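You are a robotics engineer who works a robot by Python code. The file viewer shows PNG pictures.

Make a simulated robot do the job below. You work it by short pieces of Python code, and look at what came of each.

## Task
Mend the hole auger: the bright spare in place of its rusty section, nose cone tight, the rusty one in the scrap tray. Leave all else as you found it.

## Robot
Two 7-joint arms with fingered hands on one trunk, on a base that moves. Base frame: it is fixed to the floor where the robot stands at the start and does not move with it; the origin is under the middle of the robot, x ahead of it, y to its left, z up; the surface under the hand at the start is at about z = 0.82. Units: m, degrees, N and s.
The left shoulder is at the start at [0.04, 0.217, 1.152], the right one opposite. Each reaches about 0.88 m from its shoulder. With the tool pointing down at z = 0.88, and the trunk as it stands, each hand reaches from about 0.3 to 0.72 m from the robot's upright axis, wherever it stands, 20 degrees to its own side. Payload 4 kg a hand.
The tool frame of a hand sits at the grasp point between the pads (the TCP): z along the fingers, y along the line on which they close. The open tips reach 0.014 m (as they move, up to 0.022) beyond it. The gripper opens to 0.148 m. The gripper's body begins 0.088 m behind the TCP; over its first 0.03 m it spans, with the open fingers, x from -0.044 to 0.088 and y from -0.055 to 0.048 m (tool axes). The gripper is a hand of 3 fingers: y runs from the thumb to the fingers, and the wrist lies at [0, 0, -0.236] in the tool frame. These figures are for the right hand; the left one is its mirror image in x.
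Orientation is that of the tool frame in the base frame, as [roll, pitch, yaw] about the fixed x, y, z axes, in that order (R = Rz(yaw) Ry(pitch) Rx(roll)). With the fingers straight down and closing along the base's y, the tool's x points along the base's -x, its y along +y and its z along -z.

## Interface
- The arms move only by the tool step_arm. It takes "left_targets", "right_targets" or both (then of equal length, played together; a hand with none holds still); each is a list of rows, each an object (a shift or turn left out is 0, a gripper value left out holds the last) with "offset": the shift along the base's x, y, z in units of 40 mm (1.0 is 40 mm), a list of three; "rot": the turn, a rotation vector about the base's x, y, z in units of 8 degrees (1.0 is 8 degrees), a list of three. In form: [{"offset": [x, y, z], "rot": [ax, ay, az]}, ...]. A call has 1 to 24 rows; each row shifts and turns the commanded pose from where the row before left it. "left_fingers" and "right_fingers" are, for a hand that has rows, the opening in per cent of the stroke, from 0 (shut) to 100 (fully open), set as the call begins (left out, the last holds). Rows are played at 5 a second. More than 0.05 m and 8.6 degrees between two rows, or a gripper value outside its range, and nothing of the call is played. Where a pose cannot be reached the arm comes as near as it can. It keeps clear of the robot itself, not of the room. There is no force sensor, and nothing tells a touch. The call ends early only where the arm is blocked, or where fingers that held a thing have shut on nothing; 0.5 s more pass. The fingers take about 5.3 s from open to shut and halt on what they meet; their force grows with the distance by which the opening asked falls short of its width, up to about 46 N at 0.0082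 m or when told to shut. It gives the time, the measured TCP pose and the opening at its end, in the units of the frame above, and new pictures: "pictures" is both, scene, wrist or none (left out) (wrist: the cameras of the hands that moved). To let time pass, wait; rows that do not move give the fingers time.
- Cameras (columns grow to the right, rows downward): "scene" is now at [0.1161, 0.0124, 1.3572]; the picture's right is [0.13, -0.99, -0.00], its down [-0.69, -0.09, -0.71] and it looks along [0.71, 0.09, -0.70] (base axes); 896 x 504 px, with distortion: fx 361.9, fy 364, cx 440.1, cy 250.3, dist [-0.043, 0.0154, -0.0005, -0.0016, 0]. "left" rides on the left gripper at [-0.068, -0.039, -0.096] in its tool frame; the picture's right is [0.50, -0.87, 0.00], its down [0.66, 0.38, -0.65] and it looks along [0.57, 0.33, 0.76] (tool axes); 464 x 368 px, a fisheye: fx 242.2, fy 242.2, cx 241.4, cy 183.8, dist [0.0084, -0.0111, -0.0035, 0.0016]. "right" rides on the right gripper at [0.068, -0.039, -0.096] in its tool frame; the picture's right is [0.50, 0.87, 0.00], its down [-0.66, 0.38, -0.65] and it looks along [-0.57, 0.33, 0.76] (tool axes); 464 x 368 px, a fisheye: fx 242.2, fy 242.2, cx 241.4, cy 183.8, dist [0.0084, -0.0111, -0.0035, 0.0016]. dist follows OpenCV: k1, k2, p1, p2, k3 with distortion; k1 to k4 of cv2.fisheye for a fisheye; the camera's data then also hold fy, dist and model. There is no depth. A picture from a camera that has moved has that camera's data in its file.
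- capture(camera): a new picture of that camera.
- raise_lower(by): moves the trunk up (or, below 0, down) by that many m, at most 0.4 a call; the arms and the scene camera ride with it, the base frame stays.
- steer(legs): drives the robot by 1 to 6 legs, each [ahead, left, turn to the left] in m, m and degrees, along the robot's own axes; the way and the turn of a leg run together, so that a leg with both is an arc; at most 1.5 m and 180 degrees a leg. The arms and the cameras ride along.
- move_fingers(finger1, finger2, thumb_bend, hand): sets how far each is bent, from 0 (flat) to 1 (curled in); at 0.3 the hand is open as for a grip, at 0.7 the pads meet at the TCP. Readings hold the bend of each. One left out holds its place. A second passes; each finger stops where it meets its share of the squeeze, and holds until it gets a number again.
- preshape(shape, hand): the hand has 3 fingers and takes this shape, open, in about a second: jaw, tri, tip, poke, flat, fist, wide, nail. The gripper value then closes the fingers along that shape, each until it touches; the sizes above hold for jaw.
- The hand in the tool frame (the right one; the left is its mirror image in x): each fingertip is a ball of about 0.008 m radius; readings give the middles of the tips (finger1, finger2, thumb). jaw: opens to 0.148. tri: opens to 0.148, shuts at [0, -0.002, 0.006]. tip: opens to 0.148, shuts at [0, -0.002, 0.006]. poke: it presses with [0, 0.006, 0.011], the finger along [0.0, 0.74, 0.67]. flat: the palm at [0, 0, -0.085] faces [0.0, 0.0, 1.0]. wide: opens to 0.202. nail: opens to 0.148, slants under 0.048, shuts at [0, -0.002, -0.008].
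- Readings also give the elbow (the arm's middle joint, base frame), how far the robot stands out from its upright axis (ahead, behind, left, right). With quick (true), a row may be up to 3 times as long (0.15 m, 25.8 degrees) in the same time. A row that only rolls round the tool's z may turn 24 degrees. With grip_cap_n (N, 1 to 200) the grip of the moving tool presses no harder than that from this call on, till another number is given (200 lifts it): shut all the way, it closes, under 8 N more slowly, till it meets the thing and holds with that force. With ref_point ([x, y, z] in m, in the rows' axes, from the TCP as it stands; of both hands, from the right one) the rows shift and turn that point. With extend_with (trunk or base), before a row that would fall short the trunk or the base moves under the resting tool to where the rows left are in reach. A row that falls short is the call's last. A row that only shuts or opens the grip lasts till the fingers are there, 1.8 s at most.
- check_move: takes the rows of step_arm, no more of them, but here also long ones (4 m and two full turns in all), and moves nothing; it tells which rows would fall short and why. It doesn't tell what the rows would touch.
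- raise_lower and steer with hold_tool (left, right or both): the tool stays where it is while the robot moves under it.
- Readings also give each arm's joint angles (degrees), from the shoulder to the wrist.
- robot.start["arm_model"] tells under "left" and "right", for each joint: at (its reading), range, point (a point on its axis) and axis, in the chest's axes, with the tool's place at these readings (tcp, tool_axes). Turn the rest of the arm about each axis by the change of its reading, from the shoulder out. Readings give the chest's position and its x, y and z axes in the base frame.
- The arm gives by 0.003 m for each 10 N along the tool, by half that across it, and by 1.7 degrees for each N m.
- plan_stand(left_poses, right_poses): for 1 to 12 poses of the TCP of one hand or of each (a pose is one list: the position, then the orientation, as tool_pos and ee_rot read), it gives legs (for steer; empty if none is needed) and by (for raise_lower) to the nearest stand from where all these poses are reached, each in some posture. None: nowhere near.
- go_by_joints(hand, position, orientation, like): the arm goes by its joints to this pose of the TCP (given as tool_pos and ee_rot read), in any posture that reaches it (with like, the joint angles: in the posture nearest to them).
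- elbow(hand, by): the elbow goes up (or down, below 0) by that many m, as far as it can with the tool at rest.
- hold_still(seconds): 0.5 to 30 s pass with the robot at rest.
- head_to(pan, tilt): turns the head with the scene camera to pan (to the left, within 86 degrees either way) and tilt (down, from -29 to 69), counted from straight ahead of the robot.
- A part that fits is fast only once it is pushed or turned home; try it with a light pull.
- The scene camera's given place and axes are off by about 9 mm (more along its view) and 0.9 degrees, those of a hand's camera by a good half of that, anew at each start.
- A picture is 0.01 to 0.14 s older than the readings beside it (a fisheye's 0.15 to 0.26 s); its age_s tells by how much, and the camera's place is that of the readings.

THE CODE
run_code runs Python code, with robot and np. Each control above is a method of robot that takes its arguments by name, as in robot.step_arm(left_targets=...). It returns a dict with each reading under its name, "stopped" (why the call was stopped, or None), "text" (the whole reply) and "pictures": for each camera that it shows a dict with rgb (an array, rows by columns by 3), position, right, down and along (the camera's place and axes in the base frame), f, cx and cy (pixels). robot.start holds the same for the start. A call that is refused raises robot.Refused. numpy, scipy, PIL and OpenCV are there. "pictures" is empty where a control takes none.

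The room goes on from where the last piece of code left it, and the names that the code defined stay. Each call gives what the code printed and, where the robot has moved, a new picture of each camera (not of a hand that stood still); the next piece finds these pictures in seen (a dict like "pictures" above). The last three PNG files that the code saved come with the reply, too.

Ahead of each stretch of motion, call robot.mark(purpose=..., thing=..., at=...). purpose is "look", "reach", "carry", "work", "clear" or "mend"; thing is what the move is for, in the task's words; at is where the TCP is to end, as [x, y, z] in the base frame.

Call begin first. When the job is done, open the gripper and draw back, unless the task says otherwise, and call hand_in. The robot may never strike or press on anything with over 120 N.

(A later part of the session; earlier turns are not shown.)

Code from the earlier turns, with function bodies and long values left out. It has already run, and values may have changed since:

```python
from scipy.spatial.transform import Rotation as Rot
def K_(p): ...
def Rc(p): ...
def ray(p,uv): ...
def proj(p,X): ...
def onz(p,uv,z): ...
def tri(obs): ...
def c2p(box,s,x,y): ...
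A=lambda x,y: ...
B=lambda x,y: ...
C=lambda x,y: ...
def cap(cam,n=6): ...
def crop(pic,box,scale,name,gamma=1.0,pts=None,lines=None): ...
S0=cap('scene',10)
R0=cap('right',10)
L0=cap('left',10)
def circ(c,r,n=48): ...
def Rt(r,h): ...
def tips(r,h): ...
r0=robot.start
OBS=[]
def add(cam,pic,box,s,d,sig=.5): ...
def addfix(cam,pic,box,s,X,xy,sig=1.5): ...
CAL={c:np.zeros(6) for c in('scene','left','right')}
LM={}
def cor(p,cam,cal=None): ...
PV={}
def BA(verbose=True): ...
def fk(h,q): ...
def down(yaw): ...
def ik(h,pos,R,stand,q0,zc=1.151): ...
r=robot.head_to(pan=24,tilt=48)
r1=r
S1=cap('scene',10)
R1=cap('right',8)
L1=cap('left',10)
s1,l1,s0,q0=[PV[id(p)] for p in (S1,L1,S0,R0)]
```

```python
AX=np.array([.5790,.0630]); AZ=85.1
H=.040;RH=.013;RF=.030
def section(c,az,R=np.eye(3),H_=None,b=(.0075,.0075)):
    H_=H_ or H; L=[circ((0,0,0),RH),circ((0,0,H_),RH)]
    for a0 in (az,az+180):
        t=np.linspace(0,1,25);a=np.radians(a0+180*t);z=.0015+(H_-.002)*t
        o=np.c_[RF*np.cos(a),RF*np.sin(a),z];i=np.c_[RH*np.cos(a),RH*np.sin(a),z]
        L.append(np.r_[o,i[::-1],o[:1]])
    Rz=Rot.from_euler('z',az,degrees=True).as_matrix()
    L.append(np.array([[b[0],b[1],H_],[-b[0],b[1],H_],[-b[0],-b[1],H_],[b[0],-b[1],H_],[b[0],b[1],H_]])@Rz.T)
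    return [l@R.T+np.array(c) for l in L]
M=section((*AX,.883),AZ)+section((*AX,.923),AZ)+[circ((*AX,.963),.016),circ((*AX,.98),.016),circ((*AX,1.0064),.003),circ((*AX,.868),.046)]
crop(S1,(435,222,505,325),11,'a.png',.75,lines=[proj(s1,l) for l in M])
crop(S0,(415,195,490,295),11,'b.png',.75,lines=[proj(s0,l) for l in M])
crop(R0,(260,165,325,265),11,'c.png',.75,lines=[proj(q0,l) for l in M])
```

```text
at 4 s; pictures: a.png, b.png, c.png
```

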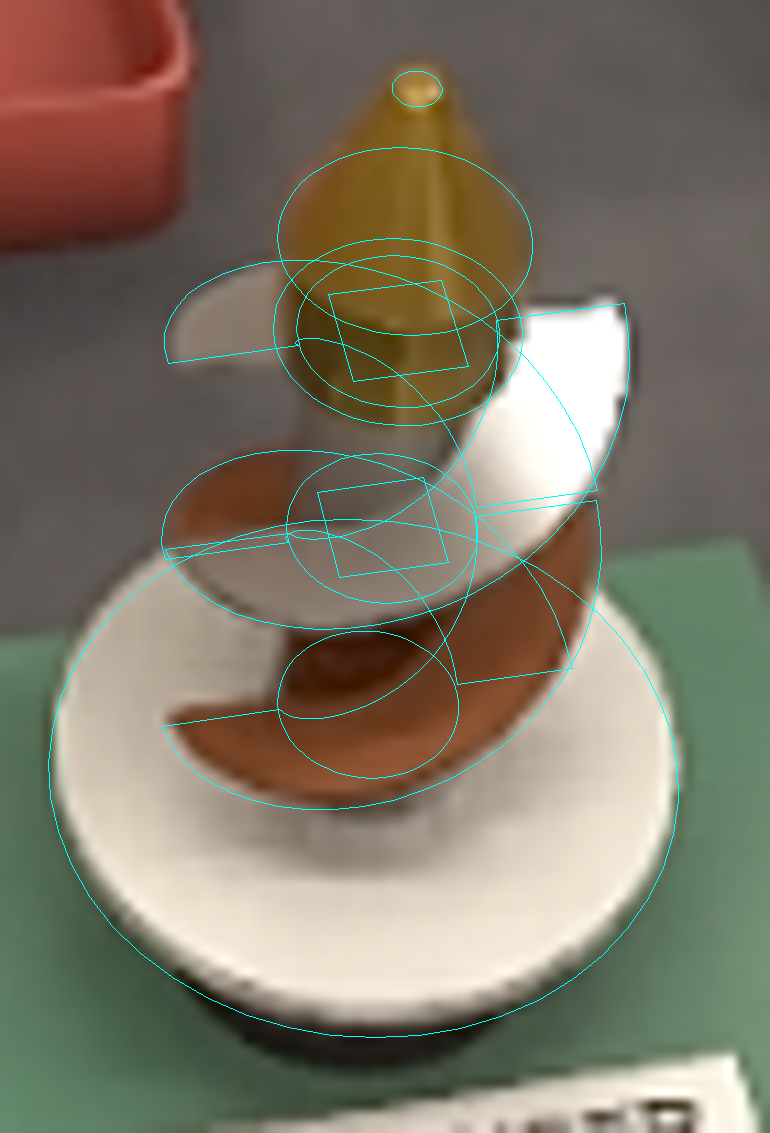

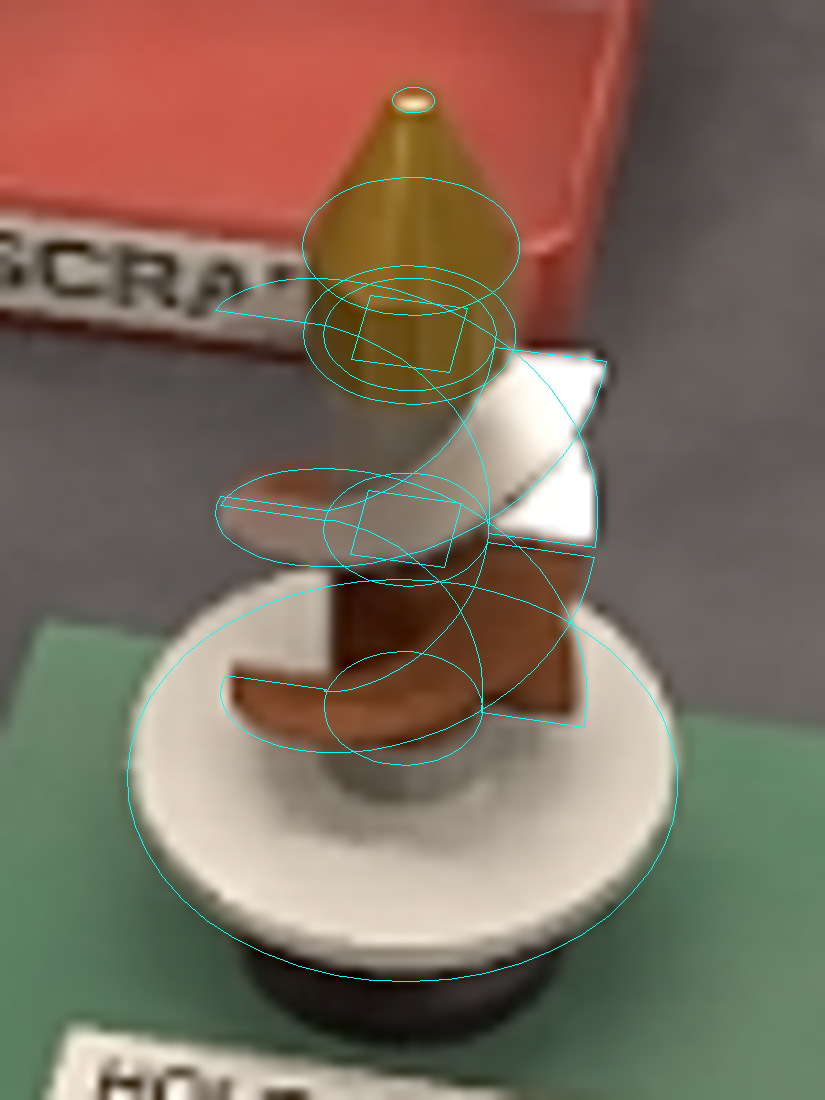

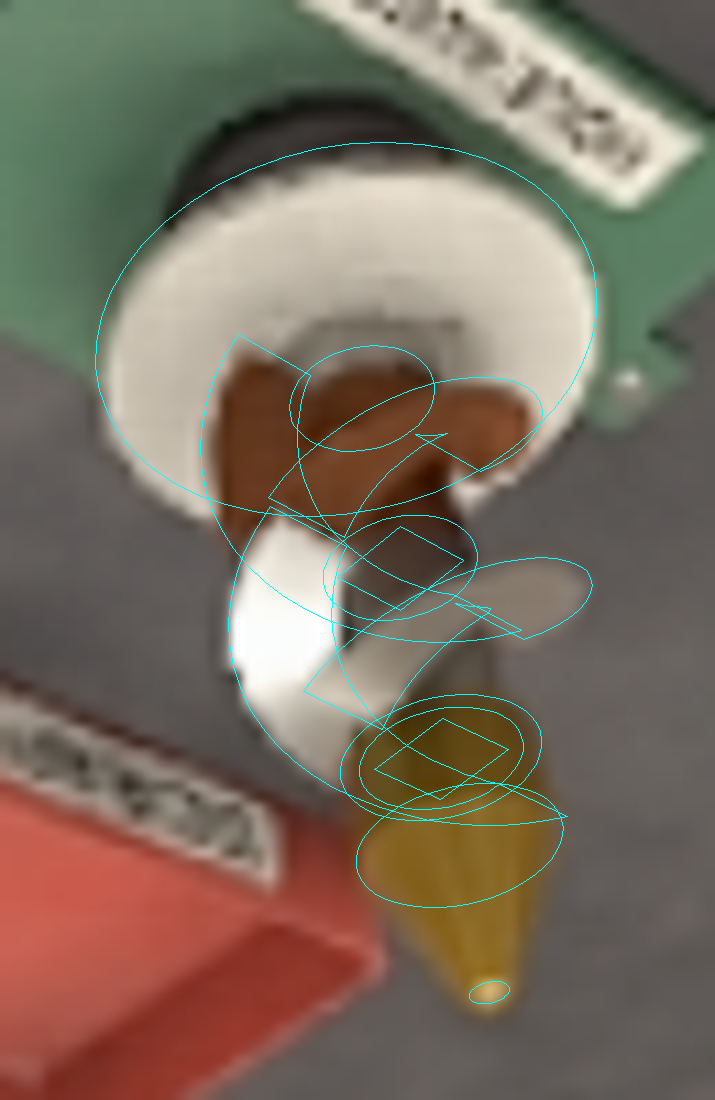

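```python
H=.038;RH=.012
from scipy.interpolate import PchipInterpolator
last=r1
def pose(h,r=None):
    r=r or last; return np.array(r[h+'_tool_pos']),Rt(r,h)
def yawof(R): return np.degrees(np.arctan2(R[1,0],R[0,0]))
def rows_path(h,wps,n,ease=True):
    """wps: list of (frac, xyz, dyaw total from now); ends upright"""
    p0,R0_=pose(h); y0=yawof(R0_)
    ts=[0]+[w[0] for w in wps]; V=np.array([[*p0,0]]+[[*w[1],w[2]] for w in wps])
    s=np.linspace(0,1,n+1)
    if ease: s=.5*s+.5*(3*s**2-2*s**3)
    Q=PchipInterpolator(ts,V)(s)
    tilt=Rot.from_matrix(R0_@down(y0).T).as_rotvec()
    Rs=[Rot.from_rotvec(tilt*(1-u))*Rot.from_matrix(down(y0+q[3])) for u,q in zip(s,Q)]
    return [dict(offset=((Q[i+1,:3]-Q[i,:3])/.04).tolist(),rot=(np.degrees((Rs[i+1]*Rs[i].inv()).as_rotvec())/8).tolist()) for i in range(n)]
def rel(d=(0,0,0),yaw=0,n=1,rv=None):
    rv=np.array([0,0,yaw] if rv is None else rv,float)
    return [dict(offset=(np.array(d,float)/n/.04).tolist(),rot=(rv/n/8).tolist()) for i in range(n)]
def show(h,r=None):
    r=r or last
    print('t',r['t'],'stopped',r['stopped'],h,r[h+'_tool_pos'],r[h+'_ee_rot'],'w',r[h+'_width'],'bend',r[h+'_bend'],'\n  tips',r[h+'_fingertips'],'q',r[h+'_joint angles'])
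LOG=[]
def step(**k):
    global last
    last=robot.step_arm(**k); LOG.append(last)
    for h in('left','right'):
        if h+'_targets' in k: show(h)
    if last['stopped']: print(last['text'])
    return last
robot.mark(purpose='reach',thing='nose cone',at=[.579,.063,.987])
rows=rows_path('left',[(.6,(.582,.078,1.085),-64),(1,(.579,.063,1.03),-107)],18)
print(robot.check_move(left_targets=rows)['text'])
step(left_targets=rows,left_fingers=34)
```

```text
every row is in reach
left fingertips at the last pose, as now bent (base frame): [[0.542, -0.011, 1.025], [0.658, 0.071, 1.025], [0.529, 0.13, 1.025]]
t 8.6 stopped None left [0.5767, 0.0628, 1.0301] [-179.8, -0.3, 35.6] w 0.0491 bend [0.57, 0.57, 0.57] 
  tips [[-0.0287, 0.0158, 0.0059], [0.0286, 0.0166, 0.0063], [0.0003, -0.0327, 0.0063]] q [110.4, 35.9, -95.1, 112.8, -107.8, 109.9, -156.0]
at 9 s; pictures: scene, left
```

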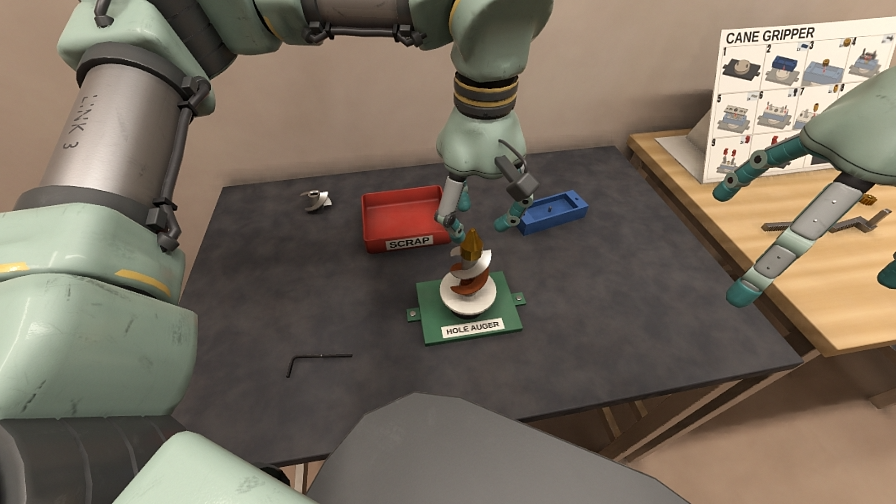

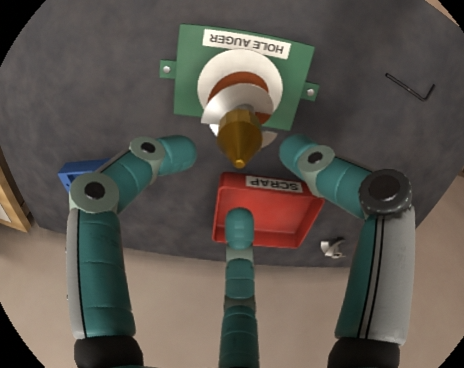

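```python
r2=last
L2=cap('left',8);S2=cap('scene',8)
l2=cor(L2,'left')
crop(L2,(150,15,330,200),7,'a.png',.75,pts=proj(l2,list(LM.values())))
crop(L2,(290,60,450,270),5,'b.png',.75,pts=proj(l2,list(LM.values())))
crop(S2,(420,170,550,290),8,'c.png',.75,pts=proj(cor(S2,'scene'),tips(r2,'left')))
print(last['text'])
for p,r_ in((L0,r0),(L1,r1),(L2,r2)):
    a,b=pose('left',r_); print(b.T@(p['position']-a), Rot.from_matrix(b.T@Rc(p)).as_rotvec(degrees=True))
```

```text
t: 8.6
left_tool_pos: [0.5767, 0.0628, 1.0301]
left_ee_rot: [-179.8, -0.3, 35.6]
left_width: 0.0491
left_shape: jaw
left_bend: [0.57, 0.57, 0.57]
left_fingertips: [[-0.0287, 0.0158, 0.0059], [0.0286, 0.0166, 0.0063], [0.0003, -0.0327, 0.0063]]
left_joint angles: [110.4, 35.9, -95.1, 112.8, -107.8, 109.9, -156.0]
left_elbow: [0.658, 0.3313, 1.2602]
right_tool_pos: [0.3907, -0.1666, 1.1095]
right_ee_rot: [-180.0, -0.2, 142.2]
right_width: 0.1481
right_shape: jaw
right_bend: [0.3, 0.3, 0.3]
right_fingertips: [[0.0709, 0.0403, 0.0057], [-0.0714, 0.0409, 0.0063], [-0.0005, -0.0827, 0.0053]]
right_joint angles: [114.7, 35.8, -86.7, 107.9, -108.9, 124.8, 121.2]
right_elbow: [0.1539, -0.3052, 1.2864]
left joints allow a turn about the tool's z of: [10.0, -360.0]
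trunk travel left (down, up): [-0.323, 0.183]
robot x, y, heading: [0.1438, 0.2173, -37.5]
stands out: [0.509, 0.276, 0.471, 0.469]
chest position: [0.1493, 0.2115, 1.1516]
chest axes: [[0.791, -0.6118, -0.0045], [0.6118, 0.791, 0.0], [0.0035, -0.0027, 1.0]]
head pan, tilt: [24.0, 48.1]
[-0.0679 -0.0367 -0.0958] [-36.9324  21.2889 -57.3913]
[-0.0663 -0.0389 -0.0957] [-37.0231  21.4084 -57.3114]
[-0.0662 -0.0408 -0.0976] [-36.9121  21.3038 -57.3927]
at 9 s; pictures: a.png, b.png, c.png
```

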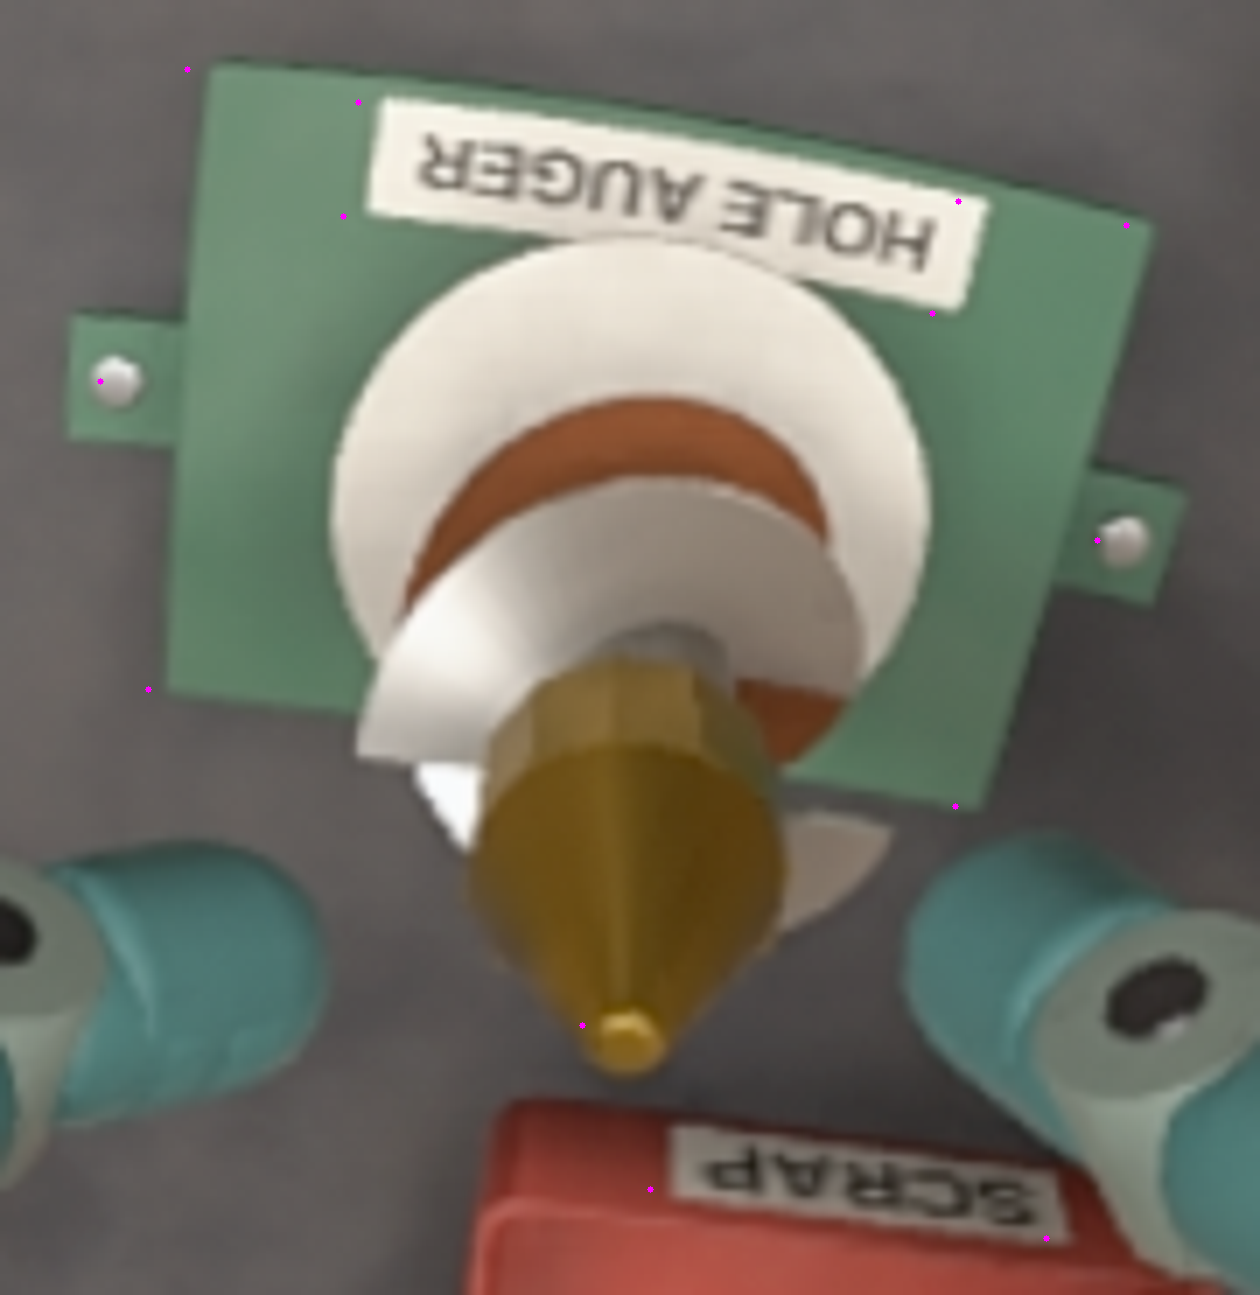

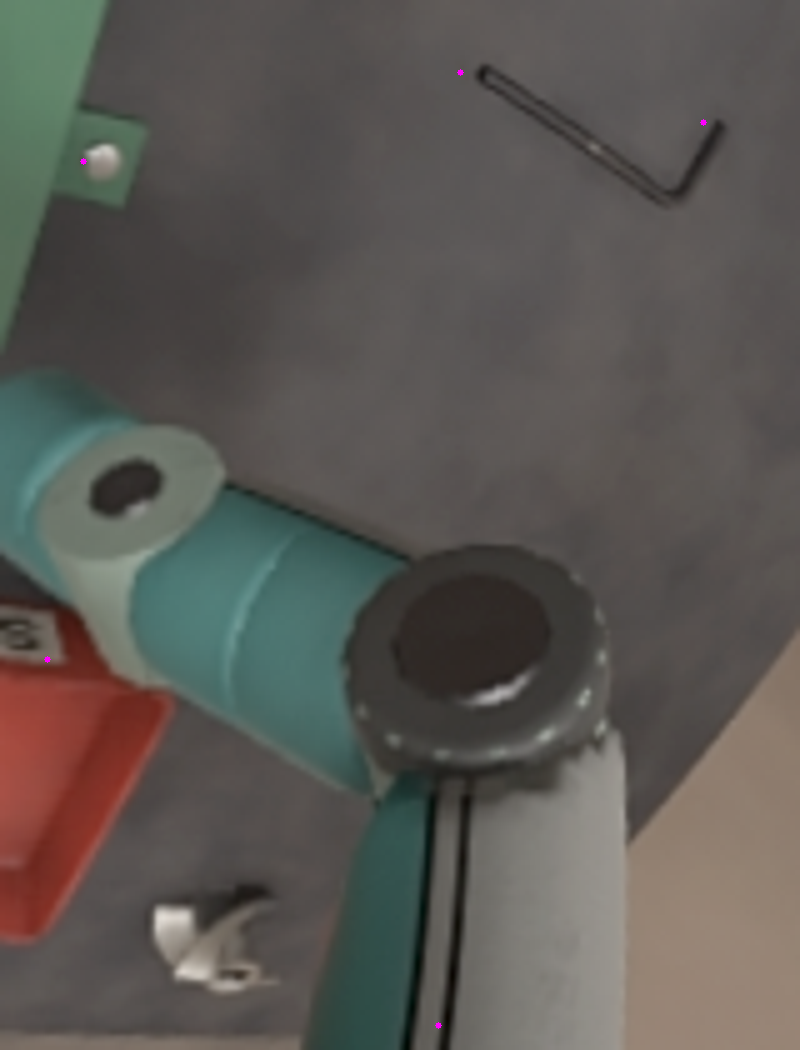

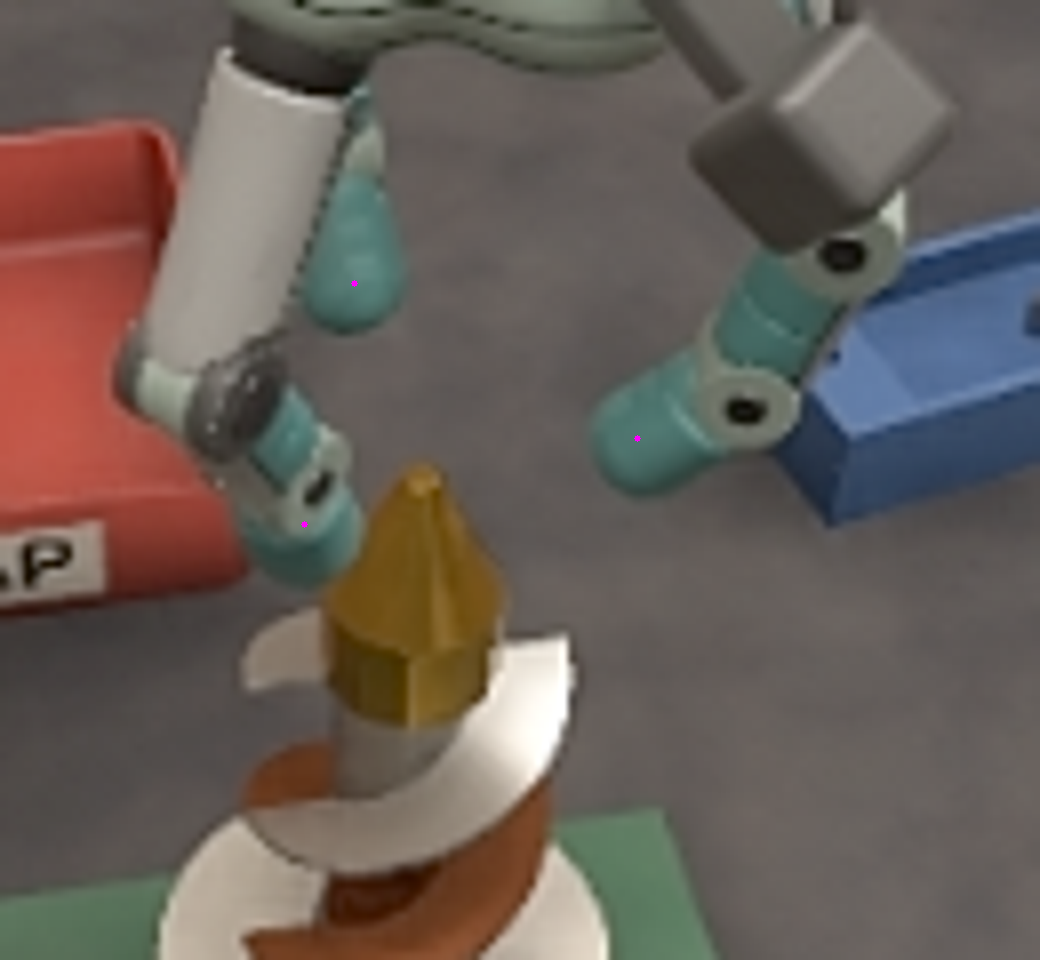

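```python
CP={'left':np.array([-.0676,-.039,-.096]),'right':np.array([.0676,-.039,-.096])}
def RCt(h):
    s=1 if h=='right' else -1; a=np.radians(40.8)
    al=np.array([-s*np.cos(np.pi/6)*np.sin(a),.5*np.sin(a),np.cos(a)]); rt=np.array([.5,s*np.cos(np.pi/6),0]); return np.stack([rt,np.cross(al,rt),al],1)
def campose(p,h):
    R=Rc(p)@RCt(h).T; return p['position']-R@CP[h],R
def fkpose(r,h):
    a,b,_=fk(h,r[h+'_joint angles']); Cx=np.array(r['chest axes']).T; return np.array(r['chest position'])+Cx@a,Cx@b
eul=lambda R:np.round(Rot.from_matrix(R).as_euler('xyz',degrees=True),2)
for h,p,r_ in(('left',L0,r0),('left',L1,r1),('left',L2,r2),('right',R0,r0),('right',R1,r1)):
    print(h,'read',pose(h,r_)[0],r_[h+'_ee_rot'],'cam',campose(p,h)[0],eul(campose(p,h)[1]),'fk',fkpose(r_,h)[0],eul(fkpose(r_,h)[1]))
print(seen['left']['position'],L2['position'],S1['position'],S2['position'],S1['along'],S2['along'])
add('left',L2,(150,15),7,dict(tip=(626,1042),sL=(1123,541),sR=(115,381),gFL=(1155,227),gFR=(211,66),gBR=(166,691),gBL=(980,810),lBL=(958,312),lFL=(988,200),lFR=(382,96),lBR=(365,212),tTL=(1071,1242),tTR=(670,1196)))
add('left',L2,(290,60),5,dict(kE=(480,71),kS=(721,122)),.7)
BA()
```

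```text
left read [0.399  0.2131 1.1154] [-179.9, -0.1, -179.8] cam [0.3994 0.2154 1.1151] [-179.92   -0.06 -179.77] fk [0.3935 0.2129 1.118 ] [-179.91    0.16 -179.83]
left read [0.5928 0.1394 1.116 ] [-179.9, 0.0, 142.4] cam [0.5917 0.1404 1.1159] [-179.93   -0.11  142.39] fk [0.5875 0.1424 1.1184] [-179.84    0.06  142.41]
left read [0.5767 0.0628 1.0301] [-179.8, -0.3, 35.6] cam [0.5767 0.065  1.0317] [-179.8    -0.26   35.63] fk [0.5734 0.0659 1.0331] [179.96  -0.29  35.59]
right read [ 0.4261 -0.1506  1.109 ] [-180.0, -0.1, -179.9] cam [ 0.4256 -0.1485  1.1087] [ 179.91   -0.13 -179.99] fk [ 0.4212 -0.1515  1.1112] [179.91   0.08 179.87]
right read [ 0.3909 -0.1664  1.1096] [-180.0, -0.2, 142.2] cam [ 0.3909 -0.1664  1.1091] [-179.9    -0.11  142.28] fk [ 0.3862 -0.1627  1.1114] [179.96   0.01 142.2 ]
[0.4989 0.0568 1.1275] [0.4989 0.0568 1.1275] [0.2506 0.1781 1.3512] [0.2506 0.1776 1.3512] [ 0.6466 -0.1573 -0.7464] [ 0.6466 -0.1569 -0.7465]
scene [-7.9114 -0.5065  8.1877] [ 0.2027 -0.2165  0.6757] sd [1.5 1.1 0.8] [0.16 0.17 0.12]
left [ 1.5044 -5.9039  0.8455] [-0.1812 -0.2247  0.3455] sd [0.7 0.8 0.9] [0.14 0.17 0.14]
right [ 1.8815 -1.0131 -8.2336] [ 0.2014  0.8944 -0.1537] sd [1.4 1.2 1.2] [0.17 0.2  0.14]
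TBL [1.0533 0.5304 0.8139] [9.1 5.6 6.6]
TBR [ 0.9471 -0.4496  0.8304] [193.4 178.  144.6]
TFL [0.4311 0.5742 0.8194] [2.  3.2 2.3]
TFR [ 0.3513 -0.4173  0.8176] [2.  3.6 3.9]
bBL [ 0.7705 -0.0904  0.8501] [2.1 1.1 2.2]
bBR [ 0.7899 -0.2391  0.8501] [2.4 1.6 2.2]
bFL [ 0.7146 -0.0974  0.85  ] [1.8 1.  2.2]
bFR [ 0.7337 -0.2463  0.8501] [2.1 1.5 2.2]
gBL [0.6451 0.1389 0.8307] [0.9 0.8 1.5]
gBR [ 0.6319 -0.0196  0.8308] [1.  0.8 1.5]
gFL [0.527  0.1486 0.8305] [0.7 0.7 1.5]
gFR [ 0.514  -0.0103  0.8304] [0.7 0.6 1.5]
hL [ 0.7433 -0.1036  0.85  ] [2.  1.1 2.2]
hR [ 0.7596 -0.2326  0.85  ] [2.2 1.5 2.2]
kE [0.54   0.2619 0.8212] [0.9 1.  1.9]
kS [0.5281 0.3593 0.8212] [1.1 1.3 1.9]
lBL [0.5483 0.1175 0.8309] [0.7 0.6 1.5]
lBR [0.5398 0.017  0.8311] [0.7 0.6 1.5]
lFL [0.5278 0.119  0.8309] [0.7 0.6 1.5]
lFR [0.5197 0.0187 0.8308] [0.6 0.6 1.5]
sL [0.5874 0.1563 0.8266] [0.8 0.7 1.6]
sR [ 0.5715 -0.0277  0.8266] [0.9 0.7 1.6]
tTL [0.7389 0.1767 0.8516] [1.3 1.  1.9]
tTR [0.7321 0.0864 0.8517] [1.3 0.9 1.9]
tip [0.5803 0.0644 1.0059] [0.5 0.5 1. ]
scene rms 0.62 [('fix', [3.8, -0.5])]
right rms 0.69 []
left rms 3.05 []
scene rms 0.5 [('fix', [2.6, -0.1])]
left rms 0.2 []
right rms 0.26 []
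left rms 0.21 []
at 9 s; pictures: none, as the robot has not moved
```

```python
def ntips(h,r):
    s=1 if h=='right' else -1; r=np.ones(3)*r
    return np.array([[s*r[0]*.8660,r[0]*.5,.006],[-s*r[1]*.8660,r[1]*.5,.006],[0,-r[2],.006]])
def sph(p,X,r):
    d=X-p['position'];D=np.linalg.norm(d);d/=D;u=np.cross(d,[0,1,.1]);u/=np.linalg.norm(u);v=np.cross(d,u);a=np.linspace(0,2*np.pi,40)
    return proj(p,X+r*D/np.sqrt(D*D-r*r)*(np.outer(np.cos(a),u)+np.outer(np.sin(a),v)))
a,b=campose(L2,'left');T2=a+ntips('left',.0328)@b.T;l2=cor(L2,'left')
crop(L2,(135,95,345,265),7,'a.png',.75,lines=[sph(l2,X,.008) for X in T2],pts=proj(l2,[a+b[:,2]*z for z in(.006,.0258)]))
a,b=campose(L1,'left');T1=a+ntips('left',.082)@b.T;l1=cor(L1,'left')
crop(L1,(50,85,430,285),4,'b.png',.75,lines=[sph(l1,X,.008) for X in T1])
a,b=campose(R1,'right');T1r=a+ntips('right',.082)@b.T;q1=cor(R1,'right')
crop(R1,(50,85,430,285),4,'c.png',.75,lines=[sph(q1,X,.008) for X in T1r])
```

```text
at 9 s; pictures: a.png, b.png, c.png
```

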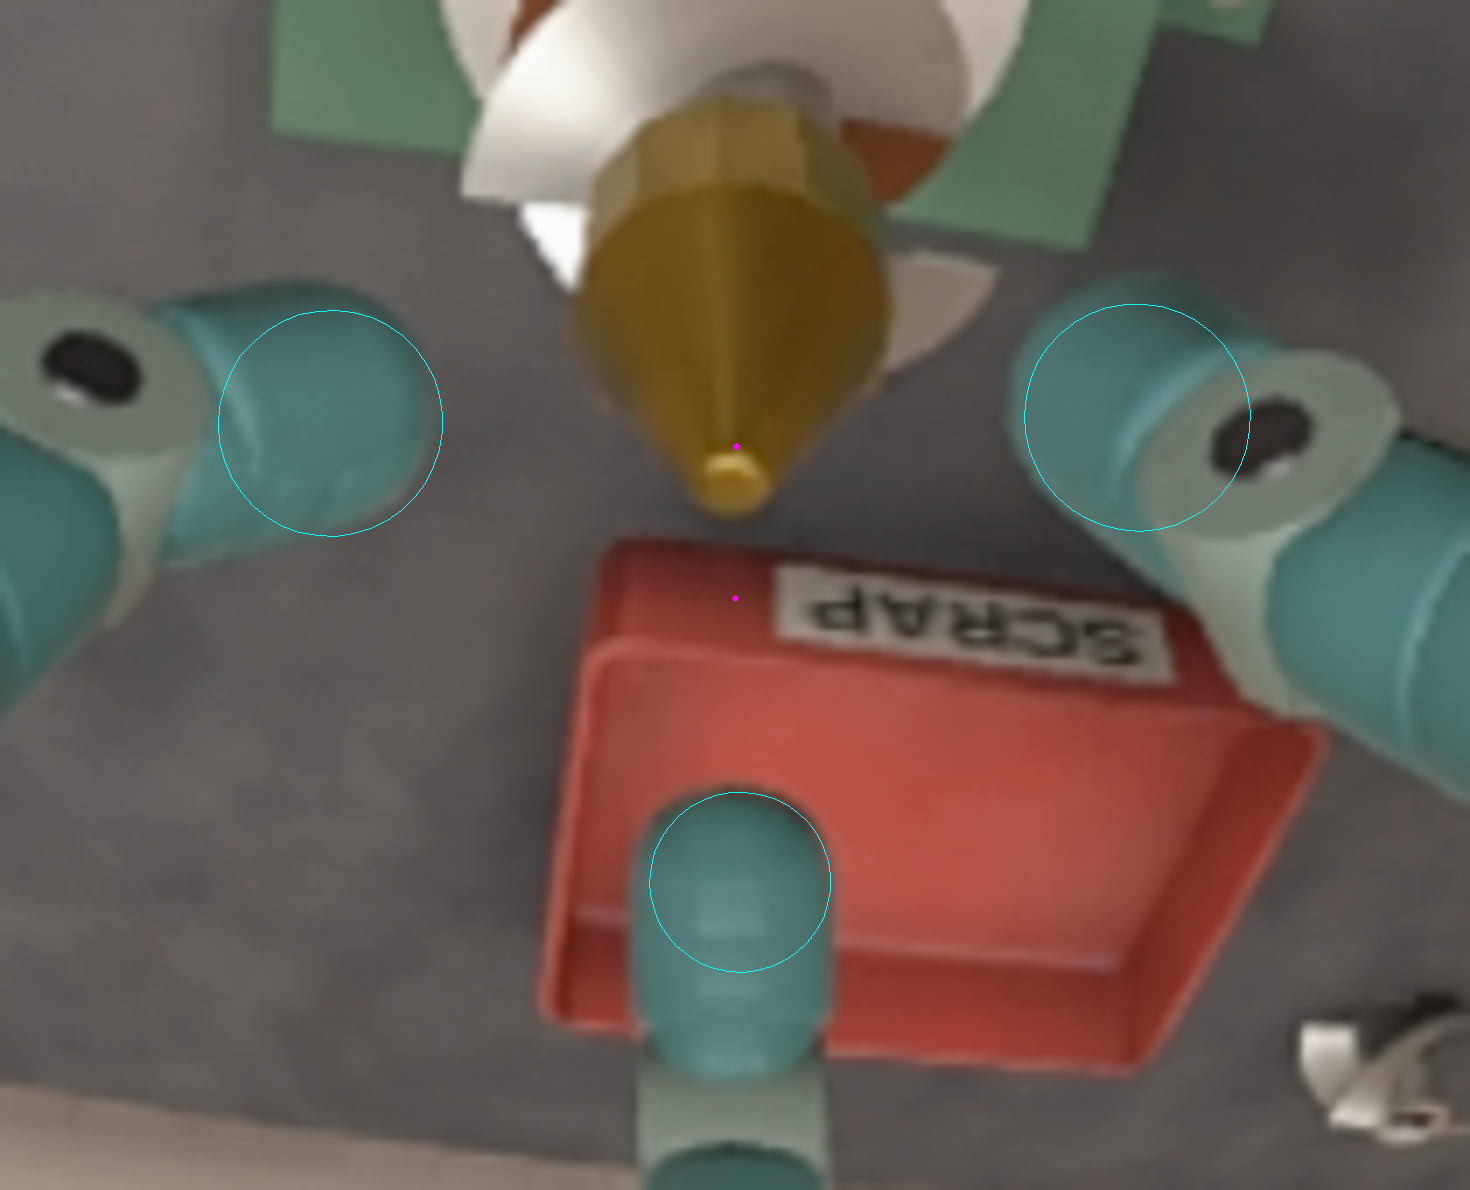

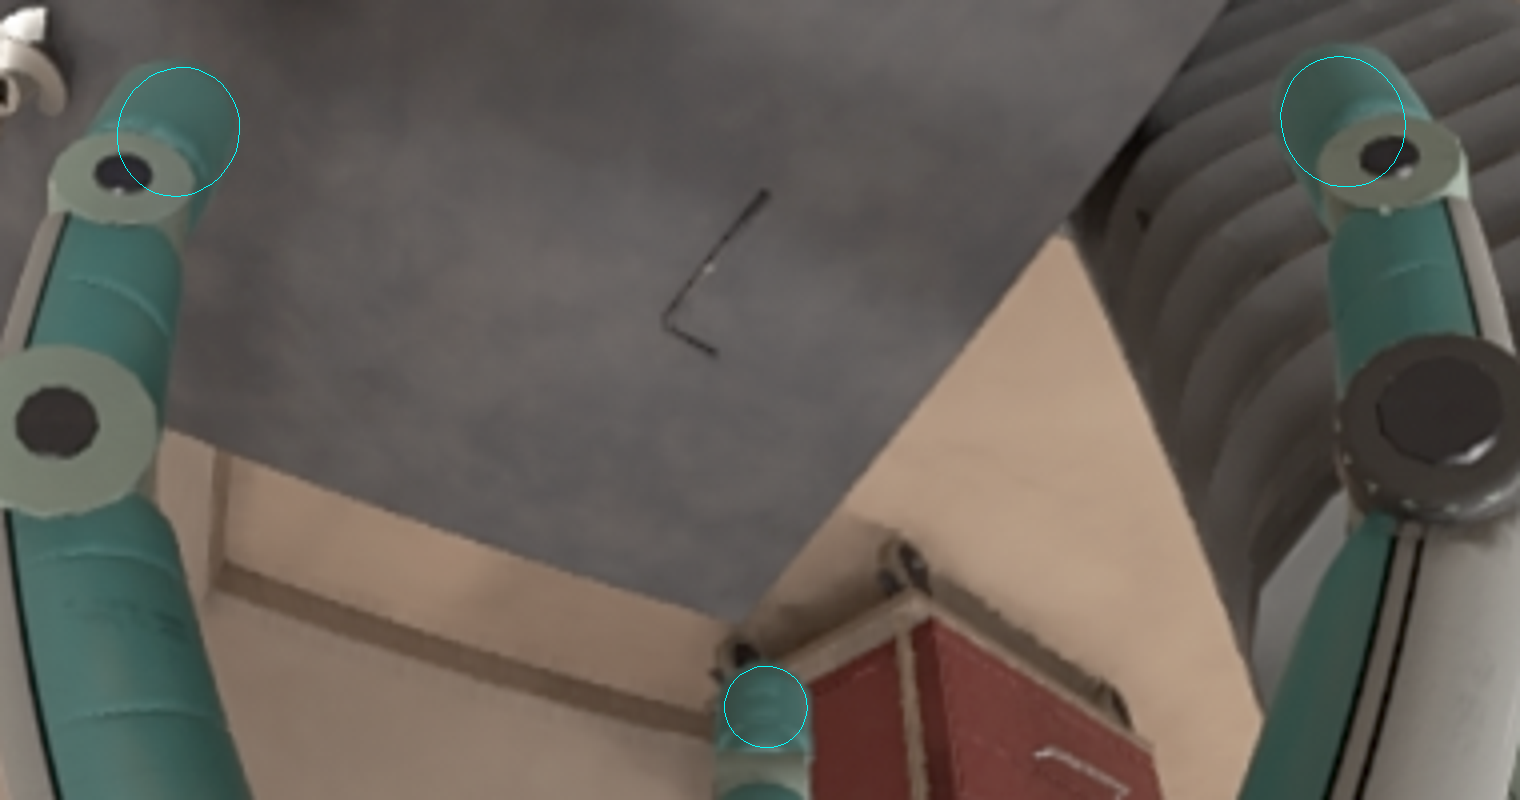

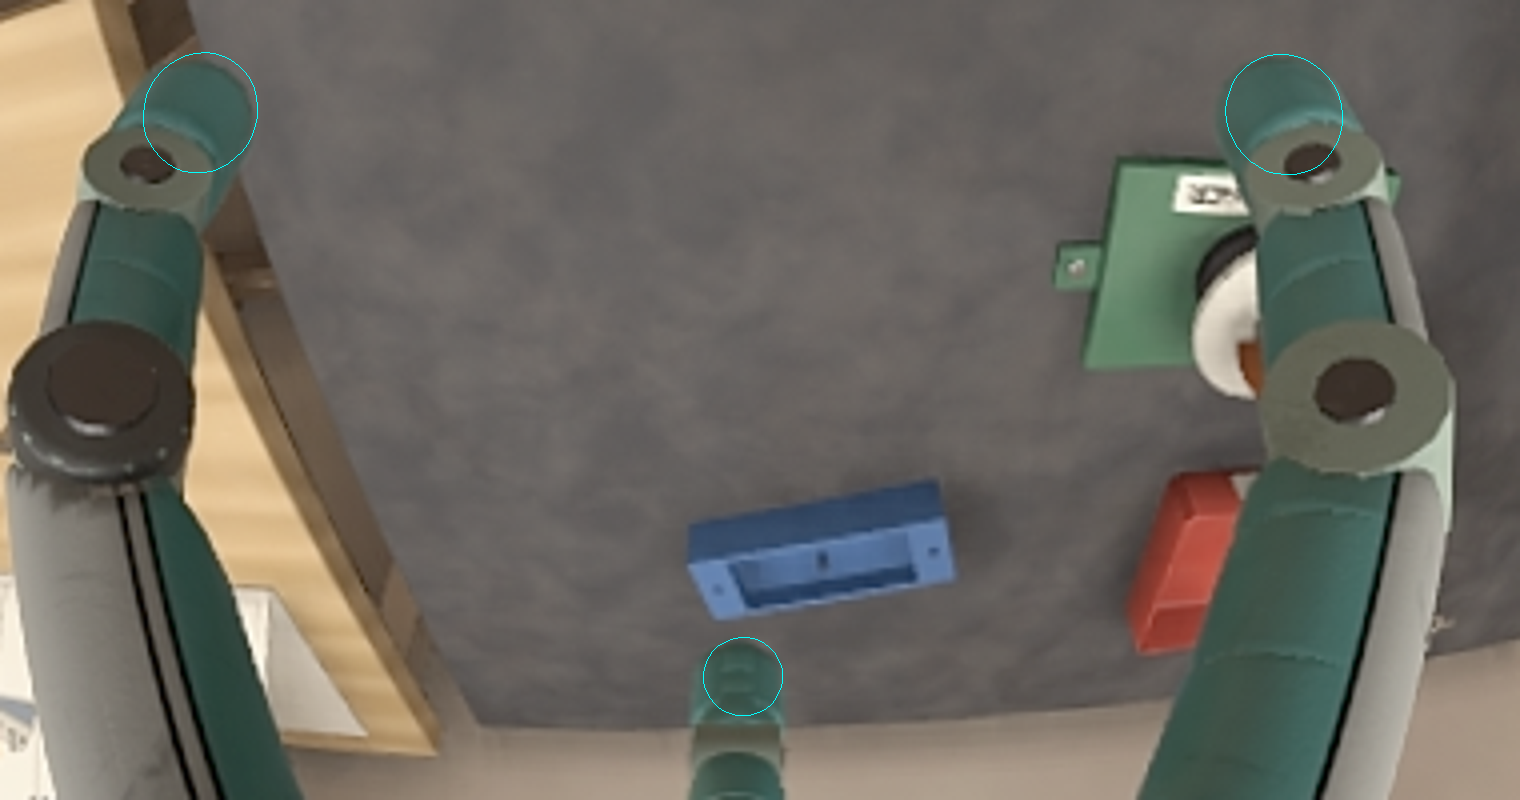

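```python
OBS[:]=[o for o in OBS if o[4]<5]
def addtips(cam,pic,T,box,s,cands,sig=1):
    for X in T:
        uv=proj(cor(pic,cam),X); xy=min(cands,key=lambda c:np.linalg.norm(np.array(c2p(box,s,*c))-uv))
        if np.linalg.norm(np.array(c2p(box,s,*xy))-uv)<12: addfix(cam,pic,box,s,X,xy,sig)
addtips('left',L2,T2,(135,95),7,[(318,408),(1126,403),(731,878)],1.2)
addtips('left',L1,T1,(50,85),4,[(173,127),(1337,115),(762,704)],1.2)
addtips('right',R1,T1r,(50,85),4,[(193,121),(1278,118),(739,681)],1.2)
BA(False);print(CAL,LM['tip'])
robot.mark(purpose='reach',thing='nose cone',at=[.580,.0645,.9805])
step(left_targets=rel((.003,-.0005,-.03),n=3,rv=(-.3,.1,0))+rel((0,0,-.0212),n=4))
L3=cap('left',6);a,b=campose(L3,'left');print(a,eul(b))
l3=cor(L3,'left');AX=LM['tip'][:2].copy()
crop(L3,(135,95,345,265),6,'a.png',.75,lines=[proj(l3,l) for l in [circ((*AX,.963),.0155),circ((*AX,.981),.0155),circ(LM['tip'],.003)]])
```

```text
{'scene': array([-0.0078, -0.0004,  0.0079,  0.0042, -0.0045,  0.0122]), 'left': array([ 0.0024, -0.0052,  0.0011, -0.0018, -0.0064,  0.0048]), 'right': array([ 0.0021, -0.0018, -0.0082,  0.0016,  0.0156, -0.002 ])} [0.5802 0.065  1.0067]
t 10.5 stopped None left [0.5797, 0.0631, 0.9796] [179.8, 0.1, 35.5] w 0.0491 bend [0.57, 0.57, 0.57] 
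  tips [[-0.0287, 0.0158, 0.0059], [0.0286, 0.0166, 0.0063], [0.0003, -0.0327, 0.0063]] q [103.7, 36.8, -95.5, 115.2, -112.8, 106.2, -152.7]
[0.5803 0.0635 0.9808] [179.93   0.13  35.57]
at 10 s; pictures: scene, left, a.png
```

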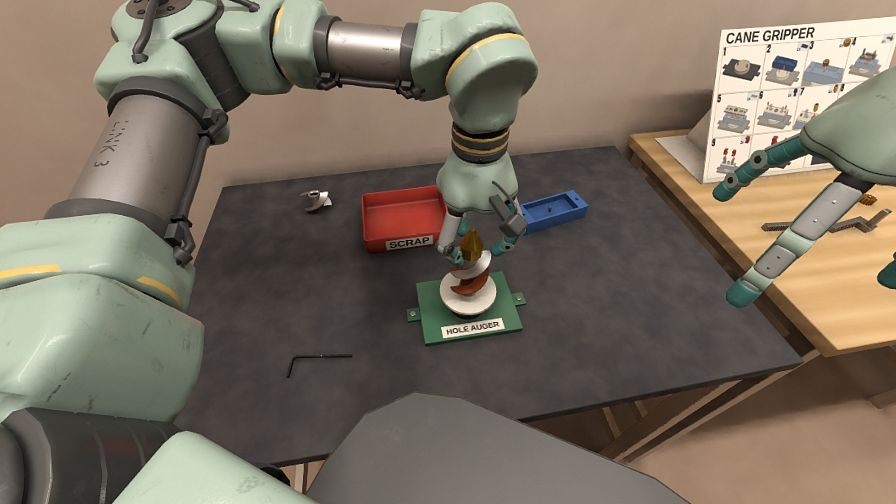

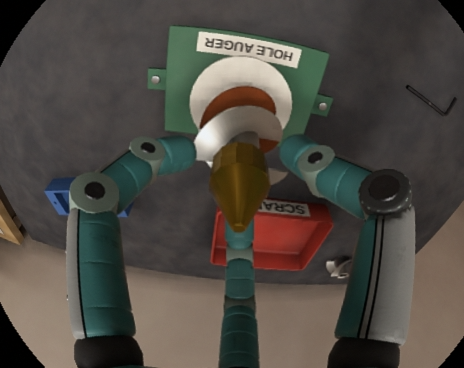

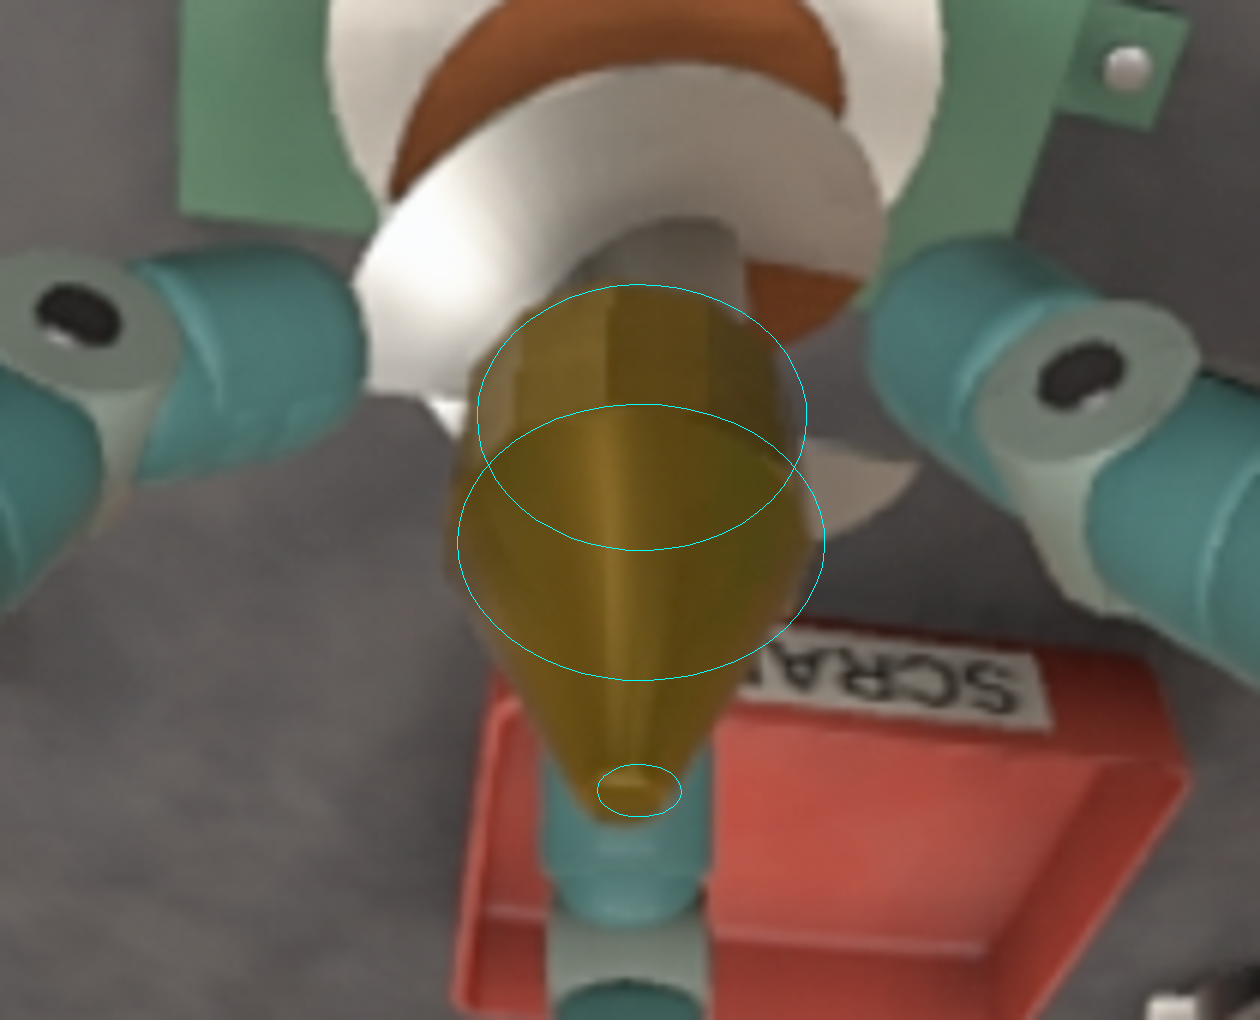

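```python
step(left_targets=rel(n=2),left_fingers=0,grip_cap_n=35)
robot.mark(purpose='work',thing='nose cone',at=[.580,.064,.983])
step(left_targets=rel((0,0,.0003),yaw=48,n=6))
L4=cap('left',6);S4=cap('scene',6);a,b=campose(L4,'left');print(a,eul(b))
crop(L4,(135,45,345,265),5,'a.png',.75)
crop(S4,(420,200,530,330),8,'b.png',.75)
```

```text
t 12.2 stopped None left [0.5803, 0.0631, 0.9783] [179.9, 0.1, 35.4] w 0.0264 bend [0.64, 0.64, 0.63] 
  tips [[-0.0171, 0.0106, 0.0053], [0.0165, 0.0098, 0.0049], [-0.0001, -0.0187, 0.0048]] q [103.6, 36.9, -95.6, 115.2, -112.9, 106.1, -152.8]
t 14.0 stopped None left [0.5798, 0.0627, 0.9784] [-179.9, -0.1, 83.4] w 0.0265 bend [0.64, 0.64, 0.63] 
  tips [[-0.017, 0.0108, 0.0051], [0.0177, 0.0107, 0.0054], [-0.0001, -0.0187, 0.0048]] q [100.2, 36.9, -91.0, 115.2, -116.7, 111.1, -106.6]
[0.5801 0.064  0.9786] [-179.94    0.01   83.37]
at 14 s; pictures: scene, left, a.png, b.png
```

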